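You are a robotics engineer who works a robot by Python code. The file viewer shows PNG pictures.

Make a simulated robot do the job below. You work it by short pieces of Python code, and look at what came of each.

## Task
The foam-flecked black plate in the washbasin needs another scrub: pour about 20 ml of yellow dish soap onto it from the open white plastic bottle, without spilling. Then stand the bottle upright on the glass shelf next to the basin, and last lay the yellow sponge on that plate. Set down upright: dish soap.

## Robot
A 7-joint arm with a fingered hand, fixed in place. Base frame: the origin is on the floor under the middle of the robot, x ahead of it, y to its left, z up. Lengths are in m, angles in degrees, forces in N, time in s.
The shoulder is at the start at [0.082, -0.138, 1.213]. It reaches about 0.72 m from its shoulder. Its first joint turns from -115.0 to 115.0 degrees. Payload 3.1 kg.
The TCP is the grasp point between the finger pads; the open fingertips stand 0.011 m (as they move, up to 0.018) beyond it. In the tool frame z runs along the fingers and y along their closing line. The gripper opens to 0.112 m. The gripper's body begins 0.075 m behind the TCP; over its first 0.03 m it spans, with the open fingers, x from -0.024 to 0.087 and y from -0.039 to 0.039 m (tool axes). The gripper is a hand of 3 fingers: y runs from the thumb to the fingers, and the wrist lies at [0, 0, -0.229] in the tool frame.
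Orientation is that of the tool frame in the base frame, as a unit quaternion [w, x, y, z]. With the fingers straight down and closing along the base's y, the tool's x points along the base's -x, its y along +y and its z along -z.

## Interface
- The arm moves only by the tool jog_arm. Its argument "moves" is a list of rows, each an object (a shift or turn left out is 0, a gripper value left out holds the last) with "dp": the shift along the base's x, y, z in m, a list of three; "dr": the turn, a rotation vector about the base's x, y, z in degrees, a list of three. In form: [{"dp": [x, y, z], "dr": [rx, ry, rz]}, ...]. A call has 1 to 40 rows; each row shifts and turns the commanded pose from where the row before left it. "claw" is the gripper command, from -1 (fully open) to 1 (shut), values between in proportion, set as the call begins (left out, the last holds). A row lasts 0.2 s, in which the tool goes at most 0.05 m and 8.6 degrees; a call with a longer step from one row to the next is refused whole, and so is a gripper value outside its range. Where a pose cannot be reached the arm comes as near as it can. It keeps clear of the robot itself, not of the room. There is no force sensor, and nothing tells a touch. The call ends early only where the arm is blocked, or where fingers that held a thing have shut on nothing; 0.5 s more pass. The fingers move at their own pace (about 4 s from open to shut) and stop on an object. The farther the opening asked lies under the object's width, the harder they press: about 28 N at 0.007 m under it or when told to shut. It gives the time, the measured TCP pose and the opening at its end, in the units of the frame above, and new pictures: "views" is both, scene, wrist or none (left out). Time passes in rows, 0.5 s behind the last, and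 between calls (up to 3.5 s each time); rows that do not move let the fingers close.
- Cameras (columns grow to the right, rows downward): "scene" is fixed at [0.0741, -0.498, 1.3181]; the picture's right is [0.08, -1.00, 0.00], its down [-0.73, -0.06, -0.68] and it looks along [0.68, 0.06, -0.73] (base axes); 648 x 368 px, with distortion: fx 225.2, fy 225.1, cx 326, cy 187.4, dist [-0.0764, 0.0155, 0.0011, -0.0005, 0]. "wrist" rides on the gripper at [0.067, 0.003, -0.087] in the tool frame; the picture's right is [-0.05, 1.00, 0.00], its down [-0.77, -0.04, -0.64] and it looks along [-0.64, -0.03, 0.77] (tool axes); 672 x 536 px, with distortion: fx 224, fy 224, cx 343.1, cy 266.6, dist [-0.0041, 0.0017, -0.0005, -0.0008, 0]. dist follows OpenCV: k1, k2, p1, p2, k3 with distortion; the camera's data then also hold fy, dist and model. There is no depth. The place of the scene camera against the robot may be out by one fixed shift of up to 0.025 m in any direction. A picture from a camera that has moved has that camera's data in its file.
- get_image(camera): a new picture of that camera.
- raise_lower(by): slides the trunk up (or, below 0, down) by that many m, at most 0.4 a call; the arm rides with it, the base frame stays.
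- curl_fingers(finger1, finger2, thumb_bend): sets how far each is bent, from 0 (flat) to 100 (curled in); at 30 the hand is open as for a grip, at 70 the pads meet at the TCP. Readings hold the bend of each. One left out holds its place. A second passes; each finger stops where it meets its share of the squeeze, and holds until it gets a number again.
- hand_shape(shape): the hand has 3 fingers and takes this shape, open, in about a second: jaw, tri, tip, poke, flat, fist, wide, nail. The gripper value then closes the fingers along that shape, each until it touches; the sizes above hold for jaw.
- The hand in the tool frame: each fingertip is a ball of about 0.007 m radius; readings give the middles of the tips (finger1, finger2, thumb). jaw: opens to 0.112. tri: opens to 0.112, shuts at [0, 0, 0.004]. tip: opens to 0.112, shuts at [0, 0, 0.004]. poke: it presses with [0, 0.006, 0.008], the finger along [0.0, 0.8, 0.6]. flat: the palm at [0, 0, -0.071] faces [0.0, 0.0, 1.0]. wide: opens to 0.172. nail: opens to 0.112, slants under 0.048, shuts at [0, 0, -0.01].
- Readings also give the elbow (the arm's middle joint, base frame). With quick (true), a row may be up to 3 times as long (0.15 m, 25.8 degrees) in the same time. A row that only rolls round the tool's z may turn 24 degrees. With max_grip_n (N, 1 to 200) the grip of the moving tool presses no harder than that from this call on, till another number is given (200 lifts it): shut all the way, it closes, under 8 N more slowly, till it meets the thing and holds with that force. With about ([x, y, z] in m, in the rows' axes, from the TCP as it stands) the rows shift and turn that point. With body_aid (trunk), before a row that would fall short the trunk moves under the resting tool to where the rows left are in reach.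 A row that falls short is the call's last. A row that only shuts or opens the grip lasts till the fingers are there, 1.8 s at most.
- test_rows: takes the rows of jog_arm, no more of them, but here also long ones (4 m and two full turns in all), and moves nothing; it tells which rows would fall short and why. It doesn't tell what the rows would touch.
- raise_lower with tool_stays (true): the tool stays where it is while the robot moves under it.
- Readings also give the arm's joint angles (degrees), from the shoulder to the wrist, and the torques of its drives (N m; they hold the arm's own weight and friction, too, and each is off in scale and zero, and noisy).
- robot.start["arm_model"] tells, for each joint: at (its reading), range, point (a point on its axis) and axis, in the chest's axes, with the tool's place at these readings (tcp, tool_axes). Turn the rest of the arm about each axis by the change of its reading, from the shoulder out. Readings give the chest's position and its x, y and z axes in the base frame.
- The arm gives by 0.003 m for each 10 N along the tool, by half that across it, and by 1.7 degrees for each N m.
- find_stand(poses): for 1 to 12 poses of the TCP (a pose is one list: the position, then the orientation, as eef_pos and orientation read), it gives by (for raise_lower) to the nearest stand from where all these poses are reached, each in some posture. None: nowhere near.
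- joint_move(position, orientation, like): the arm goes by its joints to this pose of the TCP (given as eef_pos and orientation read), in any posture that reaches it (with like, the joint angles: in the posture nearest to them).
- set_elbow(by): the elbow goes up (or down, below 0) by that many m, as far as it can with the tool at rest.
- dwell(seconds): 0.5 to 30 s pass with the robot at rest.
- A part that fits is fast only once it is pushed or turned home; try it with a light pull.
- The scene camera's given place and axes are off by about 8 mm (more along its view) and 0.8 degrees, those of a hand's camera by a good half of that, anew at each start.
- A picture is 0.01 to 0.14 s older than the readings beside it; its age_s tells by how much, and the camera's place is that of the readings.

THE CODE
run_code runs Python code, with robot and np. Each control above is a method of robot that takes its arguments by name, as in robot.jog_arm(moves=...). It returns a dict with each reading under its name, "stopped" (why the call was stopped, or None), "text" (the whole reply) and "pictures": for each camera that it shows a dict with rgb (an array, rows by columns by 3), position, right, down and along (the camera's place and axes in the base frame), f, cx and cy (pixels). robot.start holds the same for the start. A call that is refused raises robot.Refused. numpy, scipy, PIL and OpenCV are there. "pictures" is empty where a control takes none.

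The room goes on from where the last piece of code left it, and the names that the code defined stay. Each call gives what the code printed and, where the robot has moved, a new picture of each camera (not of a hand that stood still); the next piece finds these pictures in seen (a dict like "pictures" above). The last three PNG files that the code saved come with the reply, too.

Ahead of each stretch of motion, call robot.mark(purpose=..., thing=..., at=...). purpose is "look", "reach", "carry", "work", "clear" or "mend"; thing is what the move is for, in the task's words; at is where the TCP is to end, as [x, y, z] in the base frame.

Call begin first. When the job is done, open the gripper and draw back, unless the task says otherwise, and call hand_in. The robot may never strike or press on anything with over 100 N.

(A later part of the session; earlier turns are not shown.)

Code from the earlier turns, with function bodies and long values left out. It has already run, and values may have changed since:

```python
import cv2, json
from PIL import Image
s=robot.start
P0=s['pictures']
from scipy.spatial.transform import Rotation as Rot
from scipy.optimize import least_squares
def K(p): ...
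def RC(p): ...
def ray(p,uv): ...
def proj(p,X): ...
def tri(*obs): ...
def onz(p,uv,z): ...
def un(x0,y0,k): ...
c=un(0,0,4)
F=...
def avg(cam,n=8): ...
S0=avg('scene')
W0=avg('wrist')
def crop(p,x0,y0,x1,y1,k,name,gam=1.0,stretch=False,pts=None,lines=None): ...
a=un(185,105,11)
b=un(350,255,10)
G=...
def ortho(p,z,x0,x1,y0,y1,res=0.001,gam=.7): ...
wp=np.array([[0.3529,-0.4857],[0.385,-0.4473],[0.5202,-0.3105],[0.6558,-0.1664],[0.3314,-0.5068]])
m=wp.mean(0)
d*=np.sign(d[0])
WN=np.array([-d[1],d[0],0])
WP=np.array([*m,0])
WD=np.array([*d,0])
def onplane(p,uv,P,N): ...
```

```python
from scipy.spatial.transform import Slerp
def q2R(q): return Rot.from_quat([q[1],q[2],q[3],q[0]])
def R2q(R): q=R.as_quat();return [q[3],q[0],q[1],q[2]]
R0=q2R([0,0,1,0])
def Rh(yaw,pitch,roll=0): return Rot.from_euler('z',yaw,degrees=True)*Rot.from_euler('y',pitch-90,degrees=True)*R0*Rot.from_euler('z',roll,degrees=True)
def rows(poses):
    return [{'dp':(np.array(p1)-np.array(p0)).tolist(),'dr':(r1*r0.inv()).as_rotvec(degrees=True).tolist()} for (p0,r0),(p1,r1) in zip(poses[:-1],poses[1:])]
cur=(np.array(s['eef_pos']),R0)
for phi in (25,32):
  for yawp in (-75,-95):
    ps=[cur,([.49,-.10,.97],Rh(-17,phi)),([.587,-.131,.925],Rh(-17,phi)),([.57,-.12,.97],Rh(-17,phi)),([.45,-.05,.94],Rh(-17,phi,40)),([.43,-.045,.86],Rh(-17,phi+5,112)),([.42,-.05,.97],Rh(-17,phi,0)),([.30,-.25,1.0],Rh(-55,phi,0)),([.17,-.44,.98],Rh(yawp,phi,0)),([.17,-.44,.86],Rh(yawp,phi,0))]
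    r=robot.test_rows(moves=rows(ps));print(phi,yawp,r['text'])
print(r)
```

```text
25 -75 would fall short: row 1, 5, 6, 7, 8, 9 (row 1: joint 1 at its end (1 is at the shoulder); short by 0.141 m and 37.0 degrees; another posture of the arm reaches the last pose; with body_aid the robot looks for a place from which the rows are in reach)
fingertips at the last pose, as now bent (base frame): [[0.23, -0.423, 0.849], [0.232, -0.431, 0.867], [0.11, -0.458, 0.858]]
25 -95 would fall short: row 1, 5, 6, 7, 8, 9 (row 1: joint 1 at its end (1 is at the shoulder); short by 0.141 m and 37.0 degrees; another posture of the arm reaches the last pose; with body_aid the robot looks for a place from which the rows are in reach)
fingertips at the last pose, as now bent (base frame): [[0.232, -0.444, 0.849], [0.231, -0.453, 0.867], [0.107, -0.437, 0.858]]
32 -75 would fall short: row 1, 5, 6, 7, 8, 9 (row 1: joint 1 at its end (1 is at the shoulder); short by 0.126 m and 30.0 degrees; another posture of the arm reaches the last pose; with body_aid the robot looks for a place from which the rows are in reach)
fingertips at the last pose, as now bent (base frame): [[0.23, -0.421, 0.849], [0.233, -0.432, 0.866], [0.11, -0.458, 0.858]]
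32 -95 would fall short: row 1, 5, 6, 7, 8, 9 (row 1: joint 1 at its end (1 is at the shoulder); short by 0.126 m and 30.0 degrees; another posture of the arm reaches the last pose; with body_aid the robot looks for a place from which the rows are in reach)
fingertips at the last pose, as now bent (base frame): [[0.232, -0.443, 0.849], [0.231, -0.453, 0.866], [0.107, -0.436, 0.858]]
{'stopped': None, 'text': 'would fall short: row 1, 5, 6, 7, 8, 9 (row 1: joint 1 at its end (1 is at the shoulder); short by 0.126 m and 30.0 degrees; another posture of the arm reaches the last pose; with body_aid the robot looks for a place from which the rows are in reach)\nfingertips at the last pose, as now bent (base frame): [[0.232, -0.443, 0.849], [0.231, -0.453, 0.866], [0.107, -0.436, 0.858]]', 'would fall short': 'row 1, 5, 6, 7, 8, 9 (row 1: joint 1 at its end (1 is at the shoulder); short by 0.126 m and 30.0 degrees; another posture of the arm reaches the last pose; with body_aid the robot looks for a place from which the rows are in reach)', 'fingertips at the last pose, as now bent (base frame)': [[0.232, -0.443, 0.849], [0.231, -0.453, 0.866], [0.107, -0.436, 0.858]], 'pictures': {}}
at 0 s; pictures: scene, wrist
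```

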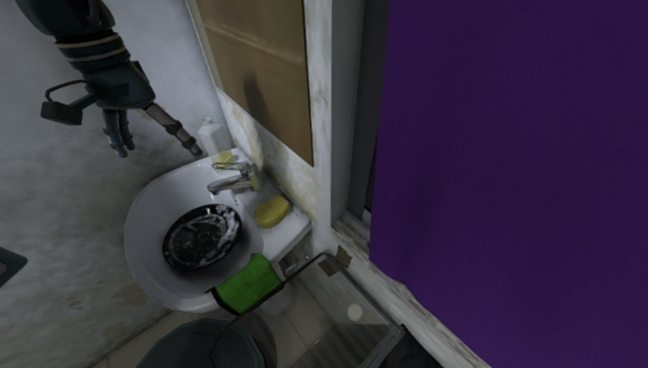

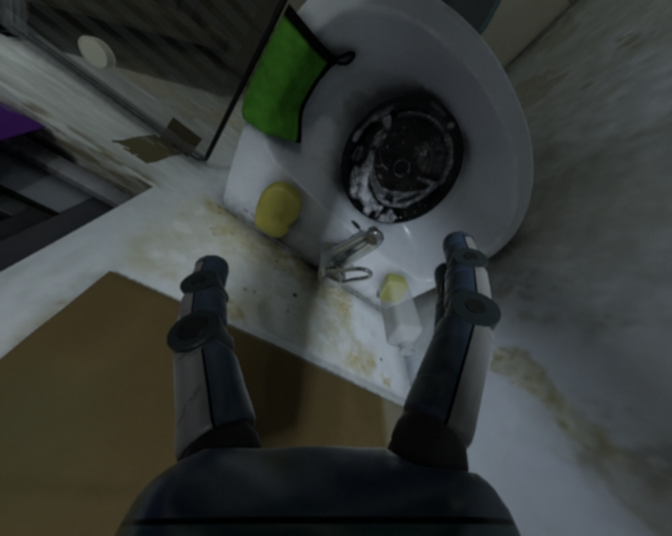

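```python
AM=s['arm_model'];AP=np.array(AM['point']);AA=np.array(AM['axis']);AT=np.array(AM['at']);RG=np.array(AM['range'])
def fk(q,cz=1.2336):
    R=np.eye(3);t=np.zeros(3);pts=[]
    for i in range(7):
        pts.append(R@AP[i]+t)
        Ri=Rot.from_rotvec(AA[i]/np.linalg.norm(AA[i])*np.radians(q[i]-AT[i])).as_matrix()
        t=R@(AP[i]-Ri@AP[i])+t;R=R@Ri
    o=np.array([0,0,cz])
    return R@np.array(AM['tcp'])+t+o,R@np.array(AM['tool_axes']).T,np.array(pts)+o
def ik(p,R,q0,cz=1.2336,j1=None):
    def f(q):
        P,M,_=fk(q,cz);r=[*(P-p)*1000,*Rot.from_matrix(M@R.as_matrix().T).as_rotvec(degrees=True)*3,*(q-q0)*0.002]
        if j1 is not None:r.append(q[0]-j1)
        return r
    r=least_squares(f,np.clip(q0,RG[:,0]+1,RG[:,1]-1),bounds=(RG[:,0],RG[:,1]));return r.x,np.linalg.norm(r.fun[:6])
phi=30
keys={'pre':([.49,-.10,.97],Rh(-17,phi)),'grasp':([.587,-.131,.925],Rh(-17,phi)),'pour':([.43,-.045,.86],Rh(-17,phi+5,117)),'pourL':([.43,-.19,.87],Rh(0,phi+5,-117)),'mid':([.30,-.25,1.0],Rh(-55,phi,0)),'mid2':([.36,-.27,.98],Rh(-45,phi,0)),'pl75':([.17,-.44,.86],Rh(-75,phi,0)),'pl95':([.17,-.44,.86],Rh(-95,phi,0)),'pl120':([.17,-.44,.86],Rh(-120,phi,0)),'pl45':([.22,-.44,.86],Rh(-45,phi,0)),'pl20':([.22,-.44,.86],Rh(-20,phi,0))}
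for k,(p,R) in keys.items():
    r=robot.find_stand(poses=[[*p,*R2q(R)]]);print(k,'wrist',np.array(p)+R.apply([0,0,-.229]),r['text'])
    for j1 in (0,45,80,110):
        q,e=ik(np.array(p),R,np.array([j1,-j1,60,120,0,-70,-90.]),j1=j1);print('   ',q.round(0),round(e,1),fk(q)[2][3])
```

```text
pre wrist [ 0.3003 -0.042   1.0845] by: 0.0
    [  -4.   33.   72.  147.  -11. -100.  -98.] 6.4 [ 0.4053 -0.1011  1.2729]
    [ 45. -67.  65. 142.  33. -83. -73.] 0.0 [ 0.3709 -0.0141  1.3011]
    [  80. -104.   62.  123.   39.  -64.  -86.] 0.0 [ 0.2893 -0.0469  1.3136]
    [ 110. -127.   65.  104.   38.  -52.  -97.] 0.0 [ 0.2298 -0.0638  1.3017]
grasp wrist [ 0.3973 -0.073   1.0395] by: 0.0
    [  0.  20.  74. 121.  -3. -74. -91.] 0.0 [ 0.4204 -0.0815  1.2677]
    [ 45. -51.  73. 114.  22. -67. -87.] 0.0 [ 0.3928 -0.0735  1.2689]
    [ 80. -92.  77.  90.  33. -49. -98.] 0.0 [ 0.3164 -0.0896  1.2535]
    [ 110. -119.   88.   59.   45.  -32. -117.] 0.0 [ 0.246  -0.0957  1.2103]
pour wrist [0.2506 0.0098 0.9913] by: 0.0
    [  -0.  -10.  103.  132.   23. -106.   50.] 0.0 [0.4176 0.0396 1.1463]
    [ 45. -95.  90. 123.  52. -72.  58.] 0.0 [0.3116 0.0811 1.2009]
    [  80. -121.   85.  107.   52.  -62.   39.] 0.0 [0.2623 0.0199 1.2203]
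    [ 103. -135.   85.   97.   47.  -56.   29.] 3.6 [ 0.2298 -0.0095  1.2209]
pourL wrist [ 0.2424 -0.19    1.0013] by: 0.0
    [ -36.  112.   87.   75. -102.  -54. -172.] 38.1 [ 0.2315 -0.1456  1.2127]
    [ 104.  -80.   76.   94.  -56.  -37. -172.] 70.7 [ 0.2415 -0.2324  1.257 ]
    [ 112.  -88.   78.   89.  -55.  -36. -172.] 64.0 [ 0.225  -0.2238  1.2495]
    [ 112.  -88.   78.   89.  -55.  -36. -172.] 64.0 [ 0.225  -0.2239  1.2495]
mid wrist [ 0.1862 -0.0875  1.1145] by: 0.1
    [-17. -65. 155. 147.  41. -74.  52.] 15.1 [0.2027 0.1106 1.0061]
    [  71. -105.   70.  147.   78.  -68.  -52.] 28.4 [0.2982 0.0004 1.2818]
    [  90. -114.   60.  147.   69.  -68.  -63.] 9.2 [ 0.2614 -0.0502  1.3239]
    [ 110. -124.   55.  141.   61.  -67.  -73.] 0.0 [ 0.2177 -0.0799  1.3417]
mid2 wrist [ 0.2198 -0.1298  1.0945] by: 0.0
    [  -1.   83.   65.  147.  -31.  -87. -108.] 1.0 [ 0.2326 -0.2208  1.3041]
    [ 62. -65.  76. 147.  45. -94. -59.] 20.0 [ 0.3618 -0.1092  1.2571]
    [ 80. -83.  64. 147.  41. -83. -67.] 0.2 [ 0.3099 -0.1247  1.3054]
    [ 110. -110.   60.  132.   41.  -68.  -81.] 0.0 [ 0.2322 -0.1298  1.3236]
pl75 wrist [ 0.1187 -0.2484  0.9745] by: 0.0
    [  0. 108.  90.  92. -32. -61. -91.] 0.0 [ 0.1269 -0.2235  1.2024]
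    [  45.   60.   93.  116.  -26.  -85. -104.] 0.0 [ 0.0985 -0.3242  1.1902]
    [ 80.  -7.  97. 121.   2. -98. -89.] 0.0 [ 0.1524 -0.357   1.174 ]
    [110. -62.  92. 115.  23. -85. -78.] 0.0 [ 0.1692 -0.3042  1.1913]
pl95 wrist [ 0.1873 -0.2424  0.9745] by: 0.0
    [  0.  93.  89.  97.   2. -66. -90.] 0.0 [ 0.1876 -0.2349  1.2038]
    [ 45.  34.  93. 117.  14. -89. -82.] 0.0 [ 0.2039 -0.3271  1.1872]
    [ 80. -34.  93. 117.  42. -82. -67.] 0.0 [ 0.2472 -0.3039  1.1874]
    [110. -77.  90. 106.  56. -68. -75.] 0.0 [ 0.2108 -0.2576  1.2023]
pl120 wrist [ 0.2692 -0.2682  0.9745] by: 0.0
    [  0.  76.  90.  88.  45. -58. -92.] 0.0 [ 0.2584 -0.2273  1.2   ]
    [ 45.  12.  90. 107.  56. -68. -74.] 0.0 [ 0.2869 -0.2961  1.2016]
    [ 80. -45.  89. 101.  79. -62. -78.] 0.0 [ 0.2766 -0.2737  1.2038]
    [110. -82.  91.  83.  95. -60. -97.] 0.0 [ 0.2191 -0.2417  1.1969]
pl45 wrist [ 0.0798 -0.2998  0.9745] by: 0.0
    [  0. 112.  94.  71. -76. -55. -73.] 0.0 [ 0.1136 -0.2155  1.1852]
    [  45.   66.   89.  104.  -60.  -66. -103.] 0.0 [ 0.0729 -0.3179  1.2031]
    [  80.   11.   92.  115.  -40.  -80. -109.] 0.0 [ 0.0781 -0.3713  1.1926]
    [110. -42.  91. 111. -20. -80. -98.] 0.0 [ 0.0997 -0.349   1.1978]
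pl20 wrist [ 0.0336 -0.3722  0.9745] by: 0.0
    [   5.  110.  115.   16. -116.  -73.  -39.] 4.2 [ 0.1168 -0.1923  1.1034]
    [ 45.  70.  92.  80. -99. -61. -80.] 0.0 [ 0.0615 -0.3116  1.1941]
    [ 80.  22.  89.  98. -78. -61. -98.] 0.0 [ 0.0348 -0.3679  1.2039]
    [110. -25.  89.  98. -62. -63. -97.] 0.0 [ 0.0333 -0.3658  1.2039]
at 0 s; pictures: scene, wrist
```

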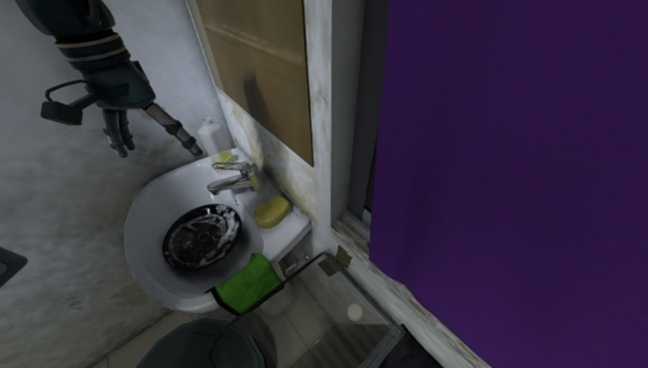

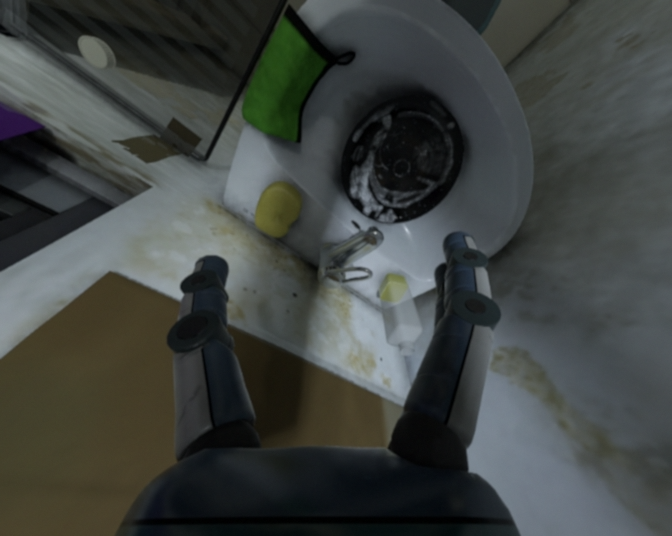

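```python
from scipy.interpolate import CubicSpline, PchipInterpolator
from scipy.spatial.transform import RotationSpline
def path(ws,v=0.03,w=7.0,ease=True):
    P=np.array([p for p,_ in ws],float);Rs=Rot.concatenate([r for _,r in ws])
    seg=np.maximum(np.linalg.norm(np.diff(P,axis=0),axis=1)/v,np.degrees((Rs[1:]*Rs[:-1].inv()).magnitude())/w)+1e-6
    t=np.r_[0,np.cumsum(seg)];fp=PchipInterpolator(t,P);fr=RotationSpline(t,Rs)
    tt=np.linspace(0,t[-1],600);pp=fp(tt);rr=fr(tt)
    L=np.r_[0,np.cumsum(np.maximum(np.linalg.norm(np.diff(pp,axis=0),axis=1)/v,np.degrees((rr[1:]*rr[:-1].inv()).magnitude())/w))]
    n=1
    while True:
        wt=np.minimum(1,np.minimum(np.arange(1,n+1),np.arange(n,0,-1))/2.6) if ease else np.ones(n)
        if wt.sum()>=L[-1]:break
        n+=1
    ti=np.interp(np.r_[0,np.cumsum(wt)]/wt.sum()*L[-1],L,tt)
    return [(fp(x),fr(x)) for x in ti]
last=s
def now(): return (np.array(last['eef_pos']),q2R(last['orientation']))
def go(ws,v=.03,w=7.,test=False,**kw):
    global last
    m=rows(path([now()]+ws,v,w))
    t=robot.test_rows(moves=m)
    if test or 'would fall short: row' in t['text']: print(len(m),t['text']);return None
    last=robot.jog_arm(moves=m,**kw);print(len(m),last['text']);return last
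wsA=[([.40,-.115,1.02],Rh(-7,66)),([.495,-.103,.965],Rh(-17,30))]
go(wsA,test=True)
q=np.array(s['joint angles'])
for p,R in path([now()]+wsA):
    q,e=ik(p,R,q);print(p,'thumb',p+R.apply([0,-.06,0]),'cam',p+R.apply([.087,0,-.075]),q.round(0))
```

```text
13 would fall short: row 7 (row 7: the arm would meet the robot's body; short by 0.005 m and 1.0 degrees; another posture of the arm reaches the last pose; with body_aid the robot looks for a place from which the rows are in reach)
fingertips at the last pose, as now bent (base frame): [[0.513, -0.042, 0.954], [0.522, -0.045, 0.971], [0.48, -0.163, 0.963]]
[ 0.3221 -0.2221  1.113 ] thumb [ 0.3221 -0.2821  1.113 ] cam [ 0.2351 -0.2221  1.188 ] [  81.  -62.    7.  124.    0.   50. -109.]
[ 0.3259 -0.2137  1.1069] thumb [ 0.3255 -0.2736  1.107 ] cam [ 0.2372 -0.213   1.1799] [  81.  -63.    6.  126.    0.   46. -108.]
[ 0.3338 -0.1968  1.0948] thumb [ 0.3326 -0.2568  1.095 ] cam [ 0.242  -0.1949  1.1638] [  80.  -66.    7.  130.    1.   40. -104.]
[ 0.3448 -0.1753  1.0792] thumb [ 0.3426 -0.2353  1.0793] cam [ 0.2492 -0.1716  1.1427] [ 78. -69.   7. 134.   2.  31. -99.]
[ 0.3571 -0.1546  1.0634] thumb [ 0.3538 -0.2145  1.0634] cam [ 0.2578 -0.149   1.1209] [ 76. -72.   9. 138.   1.  22. -92.]
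[ 0.3713 -0.1355  1.0471] thumb [ 0.3666 -0.1953  1.047 ] cam [ 0.2683 -0.1276  1.0973] [ 73. -74.  12. 142.  -6.  12. -79.]
[ 0.3885 -0.1201  1.03  ] thumb [ 0.3823 -0.1798  1.0299] cam [ 0.2815 -0.1091  1.0705] [  96. -102.   26.  127.  -27.    9.  -53.]
[ 0.4072 -0.1132  1.0143] thumb [ 0.3991 -0.1727  1.0144] cam [ 0.2968 -0.0983  1.0425] [ 112. -118.   36.  117.  -75.    6.   -3.]
[ 0.4243 -0.1096  1.0018] thumb [ 0.4144 -0.1688  1.0021] cam [ 0.3121 -0.0908  1.0172] [ 112. -120.   41.  117. -133.   13.   59.]
[ 0.4409 -0.1069  0.991 ] thumb [ 0.4291 -0.1657  0.9916] cam [ 0.3283 -0.0844  0.9935] [ 112. -122.   46.  116. -143.   24.   72.]
[ 0.4574 -0.1049  0.9816] thumb [ 0.4438 -0.1633  0.9823] cam [ 0.346  -0.079   0.9711] [ 112. -124.   52.  113. -145.   33.   77.]
[ 0.4743 -0.1036  0.9733] thumb [ 0.4588 -0.1615  0.9738] cam [ 0.3656 -0.0747  0.9499] [ 112. -126.   59.  109. -144.   42.   80.]
[ 0.4879 -0.1031  0.9676] thumb [ 0.471  -0.1606  0.9678] cam [ 0.3823 -0.0723  0.9345] [ 111. -126.   64.  105. -143.   48.   82.]
[ 0.495 -0.103  0.965] thumb [ 0.4775 -0.1604  0.965 ] cam [ 0.3913 -0.0713  0.9272] [ 110. -126.   67.  102. -142.   51.   82.]
at 0 s; pictures: scene, wrist
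```

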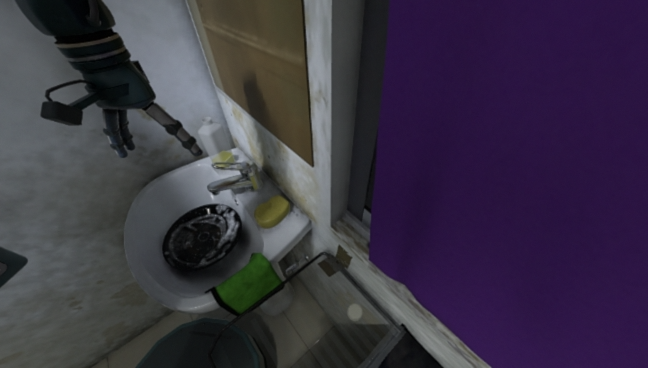

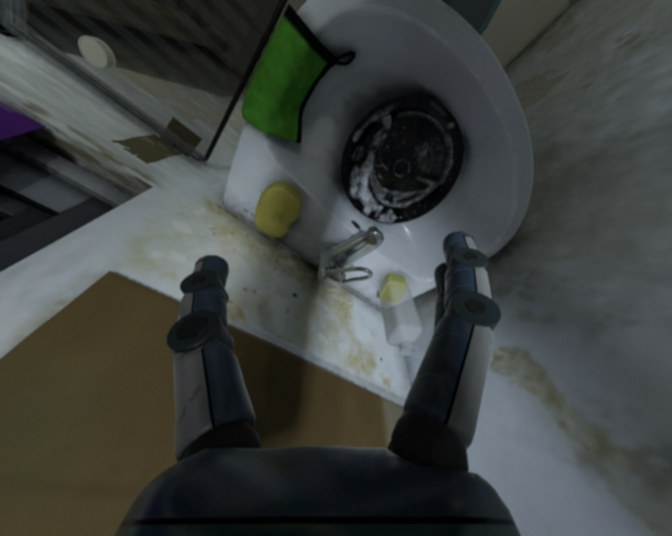

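```python
for mid in [([.43,-.125,1.035],Rh(0,63)),([.42,-.115,1.02],Rh(3,66)),([.44,-.12,1.03],Rh(0,60))]:
    wsA=[mid,([.495,-.103,.965],Rh(-17,30))]
    go(wsA,test=True)
    q=np.array(s['joint angles'])
    for p,R in path([now()]+wsA):
        q,e=ik(p,R,q,j1=81);print(p,'thumb',p+R.apply([0,-.06,0]),q.round(0))
```

```text
13 every row is in reach
fingertips at the last pose, as now bent (base frame): [[0.513, -0.042, 0.954], [0.522, -0.045, 0.971], [0.48, -0.163, 0.963]]
[ 0.3221 -0.2221  1.113 ] thumb [ 0.3221 -0.2821  1.113 ] [  81.  -62.    7.  124.    0.   49. -109.]
[ 0.3291 -0.2147  1.1086] thumb [ 0.3291 -0.2747  1.1086] [  81.  -63.    7.  125.    1.   47. -108.]
[ 0.3431 -0.2001  1.0996] thumb [ 0.3433 -0.2601  1.0995] [  81.  -66.    8.  126.    2.   41. -106.]
[ 0.3613 -0.1813  1.0875] thumb [ 0.3619 -0.2413  1.0872] [  81.  -71.   10.  128.    3.   34. -104.]
[ 0.3797 -0.1632  1.0748] thumb [ 0.3808 -0.2232  1.0743] [  81.  -74.   13.  129.    5.   26. -102.]
[ 0.3985 -0.1463  1.061 ] thumb [ 0.3998 -0.2063  1.0605] [  81.  -78.   16.  131.    6.   16. -100.]
[ 0.4179 -0.1317  1.0455] thumb [ 0.4188 -0.1917  1.0452] [ 81. -82.  20. 132.   5.   4. -95.]
[ 0.4361 -0.1223  1.0294] thumb [ 0.4353 -0.1823  1.0296] [  81.  -85.   26.  134.   16.   -9. -101.]
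[ 0.4509 -0.1159  1.0154] thumb [ 0.4474 -0.1757  1.0162] [ 81. -89.  32. 134.  18. -23. -98.]
[ 0.4636 -0.1107  1.0027] thumb [ 0.4567 -0.1703  1.0038] [ 81. -93.  39. 134.  23. -35. -96.]
[ 0.4748 -0.1068  0.9906] thumb [ 0.4644 -0.1659  0.9918] [ 81. -96.  47. 131.  27. -45. -93.]
[ 0.4847 -0.1042  0.9788] thumb [ 0.4709 -0.1626  0.9797] [  81. -100.   54.  127.   32.  -54.  -90.]
[ 0.4917 -0.1031  0.9697] thumb [ 0.4754 -0.1609  0.97  ] [  81. -102.   61.  123.   36.  -61.  -88.]
[ 0.495 -0.103  0.965] thumb [ 0.4775 -0.1604  0.965 ] [  81. -103.   64.  121.   38.  -63.  -87.]
14 every row is in reach
fingertips at the last pose, as now bent (base frame): [[0.513, -0.042, 0.954], [0.522, -0.045, 0.971], [0.48, -0.163, 0.963]]
[ 0.3221 -0.2221  1.113 ] thumb [ 0.3221 -0.2821  1.113 ] [  81.  -62.    7.  124.    0.   49. -109.]
[ 0.3276 -0.2144  1.1074] thumb [ 0.3278 -0.2744  1.1074] [  81.  -63.    7.  125.    1.   47. -108.]
[ 0.3386 -0.199   1.0963] thumb [ 0.3392 -0.259   1.0961] [  81.  -67.    8.  127.    2.   41. -106.]
[ 0.353  -0.1791  1.0818] thumb [ 0.3546 -0.2391  1.0814] [  81.  -71.   10.  129.    3.   34. -104.]
[ 0.3679 -0.1597  1.0671] thumb [ 0.3705 -0.2196  1.0665] [  81.  -75.   13.  130.    5.   27. -102.]
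[ 0.3837 -0.1413  1.0521] thumb [ 0.3872 -0.2012  1.0514] [  81.  -79.   17.  131.    6.   19. -101.]
[ 0.401  -0.1251  1.0362] thumb [ 0.405  -0.185   1.0356] [  81.  -82.   21.  132.    9.    9. -101.]
[ 0.4204 -0.1149  1.0197] thumb [ 0.4235 -0.1748  1.0197] [ 81. -85.  27. 133.   7.  -4. -96.]
[ 0.4365 -0.111   1.0067] thumb [ 0.4371 -0.171   1.0075] [ 81. -88.  32. 134.  13. -16. -98.]
[ 0.45   -0.1082  0.9961] thumb [ 0.4473 -0.1681  0.9974] [ 81. -91.  38. 134.  18. -28. -96.]
[ 0.4619 -0.106   0.987 ] thumb [ 0.4556 -0.1657  0.9886] [ 81. -94.  44. 133.  22. -39. -94.]
[ 0.4729 -0.1045  0.9791] thumb [ 0.4629 -0.1636  0.9806] [ 81. -97.  50. 130.  27. -48. -92.]
[ 0.4833 -0.1035  0.9721] thumb [ 0.4696 -0.1619  0.9731] [  81. -100.   56.  127.   32.  -56.  -89.]
[ 0.4911 -0.1031  0.9672] thumb [ 0.4748 -0.1608  0.9676] [  81. -102.   61.  123.   36.  -61.  -88.]
[ 0.495 -0.103  0.965] thumb [ 0.4775 -0.1604  0.965 ] [  81. -103.   64.  121.   38.  -63.  -87.]
13 every row is in reach
fingertips at the last pose, as now bent (base frame): [[0.513, -0.042, 0.954], [0.522, -0.045, 0.971], [0.48, -0.163, 0.963]]
[ 0.3221 -0.2221  1.113 ] thumb [ 0.3221 -0.2821  1.113 ] [  81.  -62.    7.  124.    0.   49. -109.]
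[ 0.3294 -0.2148  1.1087] thumb [ 0.3294 -0.2748  1.1087] [  81.  -63.    7.  125.    1.   47. -108.]
[ 0.3438 -0.2003  1.1   ] thumb [ 0.3441 -0.2603  1.0999] [  81.  -66.    8.  126.    2.   42. -106.]
[ 0.3627 -0.1817  1.0882] thumb [ 0.3633 -0.2417  1.0879] [  81.  -70.   10.  128.    4.   34. -104.]
[ 0.3816 -0.1636  1.0758] thumb [ 0.3828 -0.2236  1.0753] [  81.  -74.   13.  129.    5.   26. -102.]
[ 0.4007 -0.1465  1.0624] thumb [ 0.4023 -0.2064  1.0618] [  81.  -78.   16.  131.    7.   16. -101.]
[ 0.4202 -0.1312  1.0474] thumb [ 0.4217 -0.1912  1.0469] [  81.  -82.   20.  132.   10.    5. -101.]
[ 0.4391 -0.1204  1.0309] thumb [ 0.4392 -0.1804  1.0309] [ 81. -85.  26. 133.  11.  -9. -98.]
[ 0.4539 -0.1145  1.0163] thumb [ 0.4513 -0.1745  1.0169] [ 81. -88.  32. 134.  16. -23. -97.]
[ 0.4663 -0.1099  1.0032] thumb [ 0.4603 -0.1696  1.0042] [ 81. -92.  39. 133.  21. -35. -95.]
[ 0.4769 -0.1064  0.991 ] thumb [ 0.4672 -0.1656  0.992 ] [ 81. -96.  47. 131.  26. -45. -93.]
[ 0.4861 -0.1041  0.979 ] thumb [ 0.4726 -0.1625  0.9798] [  81. -100.   54.  127.   32.  -55.  -90.]
[ 0.4922 -0.1031  0.9697] thumb [ 0.476  -0.1609  0.97  ] [  81. -102.   61.  123.   36.  -61.  -88.]
[ 0.495 -0.103  0.965] thumb [ 0.4775 -0.1604  0.965 ] [  81. -103.   64.  121.   38.  -63.  -87.]
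at 0 s; pictures: scene, wrist
```

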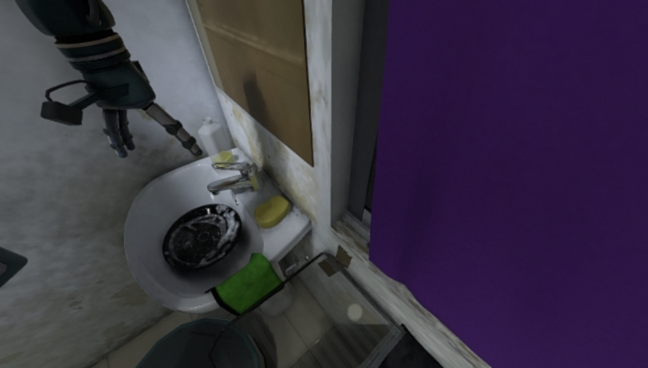

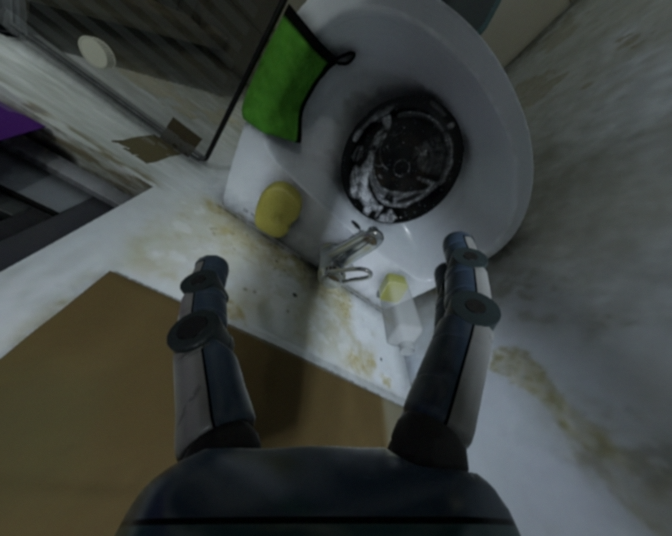

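```python
robot.mark(purpose='reach',thing='open white plastic bottle of dish soap',at=[.587,-.131,.93])
go([([.44,-.113,1.035],Rh(0,60)),([.51,-.102,.975],Rh(-17,30))],claw=-0.35)
W1=avg('wrist');S1=avg('scene');L1=last
```

```text
13 clock: 3.2
eef_pos: [0.5113, -0.1007, 0.9724]
orientation: [0.496, 0.129, 0.856, -0.074]
gripper_width: 0.0737
shape: jaw
bend: [43.0, 43.0, 44.0]
fingertips: [[0.0102, 0.0438, 0.0049], [-0.0105, 0.0439, 0.0045], [-0.0003, -0.0453, 0.0028]]
joint angles: [70.9, -93.6, 61.5, 124.3, 38.0, -64.7, -85.8]
joint torques: [-0.13, -0.1, -6.58, -1.49, -0.01, -0.34, 0.02]
elbow: [0.3119, -0.0449, 1.3174]
joints allow a turn about the tool's z of: [230.0, -90.0]
trunk travel left (down, up): [-0.81, 0.18]
chest position: [-0.0002, 0.0007, 1.2333]
chest axes: [[1.0, 0.0, -0.0006], [0.0, 1.0, 0.0], [0.0006, 0.0, 1.0]]
at 3 s; pictures: scene, wrist
```

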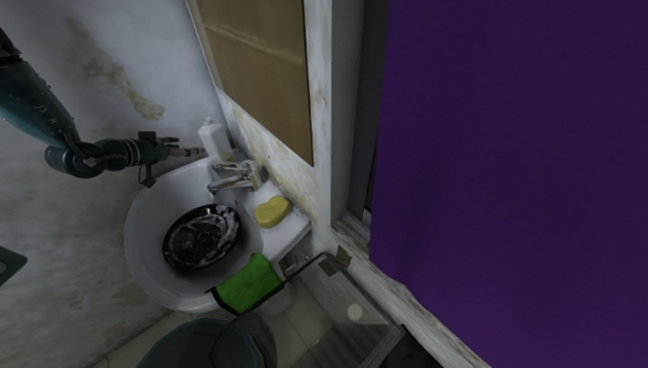

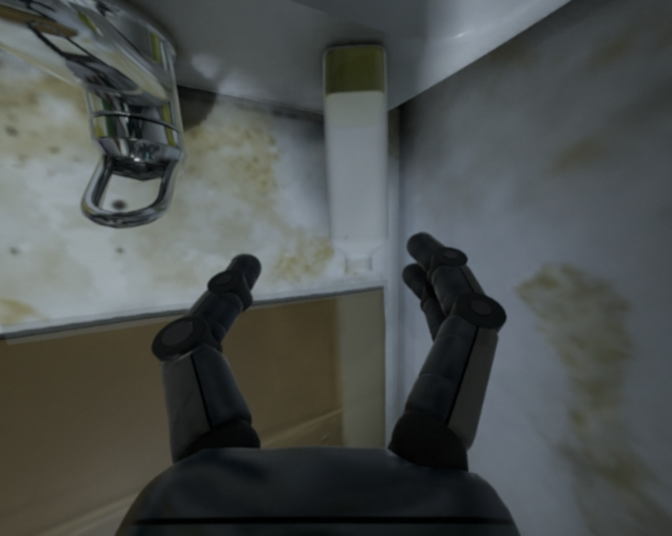

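```python
W1=avg('wrist',12);S1=avg('scene',12)
print({k:v for k,v in W1.items() if k!='rgb'})
crop(W1,305,30,415,160,9,'a.png',.7,True)
crop(W1,310,190,410,290,11,'b.png',1.3,True)
crop(S1,185,105,275,205,11,'c.png',1.2,True)
print(proj(W1,[[0.5823,-0.1336,1.0151],[.6558,-.1664,.9872],[.5202,-.3105,.9449],[.4606,-.1883,.9625],[.563,-.14,.877],[.571,-.104,.877]]))
```

```text
{'position': array([ 0.4075, -0.0668,  0.9588]), 'right': array([0.3176, 0.9474, 0.0412]), 'down': array([-0.1705,  0.0143,  0.9852]), 'along': array([ 0.9328, -0.3199,  0.1661]), 'f': 224.0, 'cx': 343.1, 'cy': 266.6, 'fy': 224.0, 'dist': array([-0.0041,  0.0017, -0.0005, -0.0008,  0.    ]), 'model': 'radial', 'age_s': 0.094}
[[336.7949 295.1553]
 [331.1255 253.4144]
 [100.584  221.3855]
 [ 96.2042 248.4872]
 [309.2843 110.2276]
 [362.7514 104.8288]]
at 3 s; pictures: a.png, b.png, c.png
```

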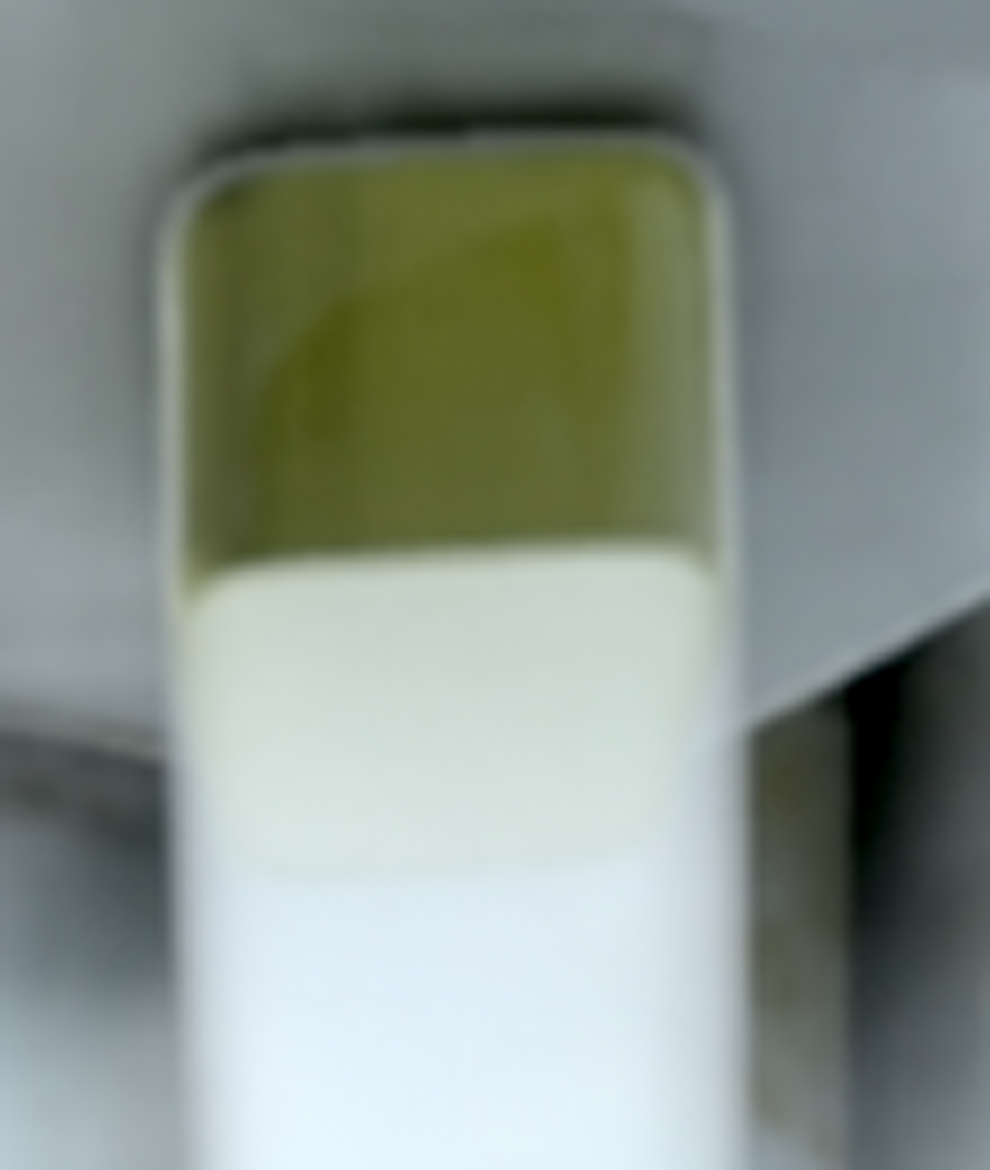

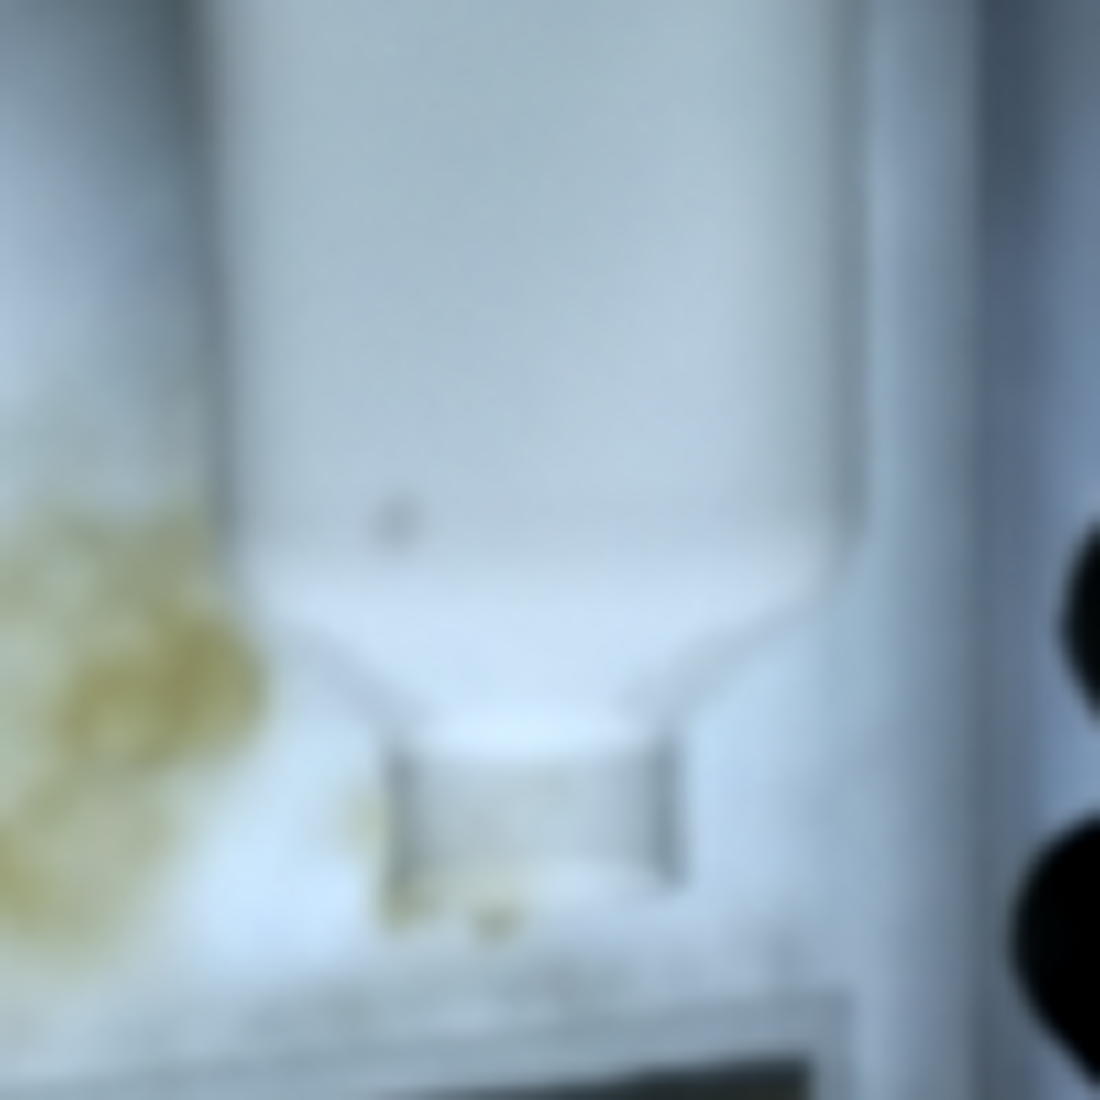

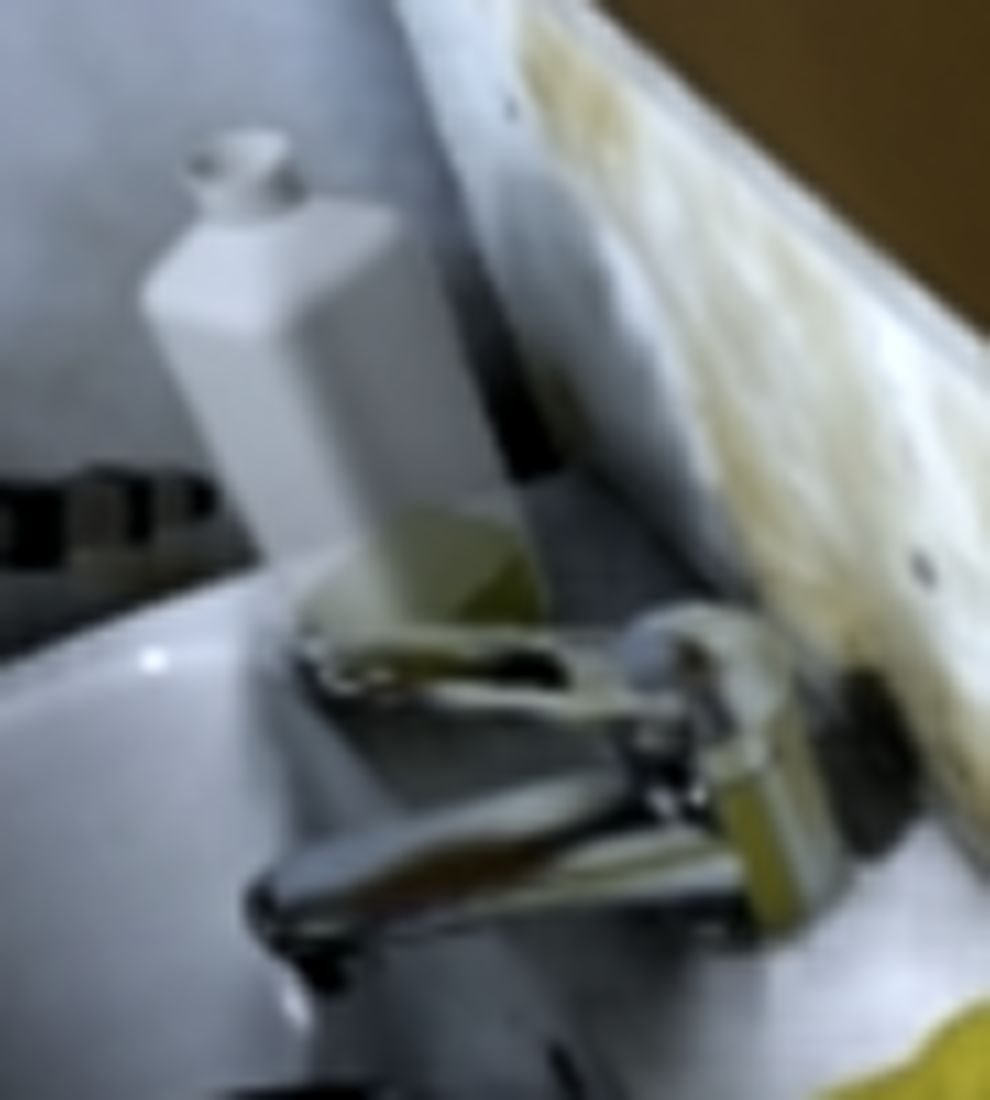

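```python
crop(W0,180,215,500,400,5,'a.png',.7,True)
crop(W1,0,90,480,350,3.5,'b.png',.6,True)
crop(S0,95,100,330,200,7,'c.png',.7,True)
def toolpt(L,x): return np.array(L['eef_pos'])+q2R(L['orientation']).apply(x)
print(proj(W0,toolpt(s,s['fingertips'])),proj(S0,toolpt(s,s['fingertips'])),proj(W1,toolpt(L1,L1['fingertips'])))
for W,L in((W0,s),(W1,L1)):
    R=q2R(L['orientation']);print(R.inv().apply(W['position']-L['eef_pos']),R.inv().as_matrix()@RC(W))
```

```text
[[472.8802 233.8086]
 [460.3704 264.472 ]
 [216.4307 261.7416]] [[124.439  155.5649]
 [132.8034 148.5978]
 [200.2353 154.0682]] [[437.4969 230.    ]
 [429.3391 264.5335]
 [256.7313 257.2474]]
[ 0.0673  0.0038 -0.0857] [[-0.0461 -0.7709 -0.6353]
 [ 0.9989 -0.036  -0.0287]
 [-0.0008 -0.636   0.7717]]
[ 0.0661  0.0019 -0.0879] [[-0.0471 -0.7716 -0.6344]
 [ 0.9989 -0.0352 -0.0313]
 [ 0.0018 -0.6352  0.7724]]
at 3 s; pictures: a.png, b.png, c.png
```

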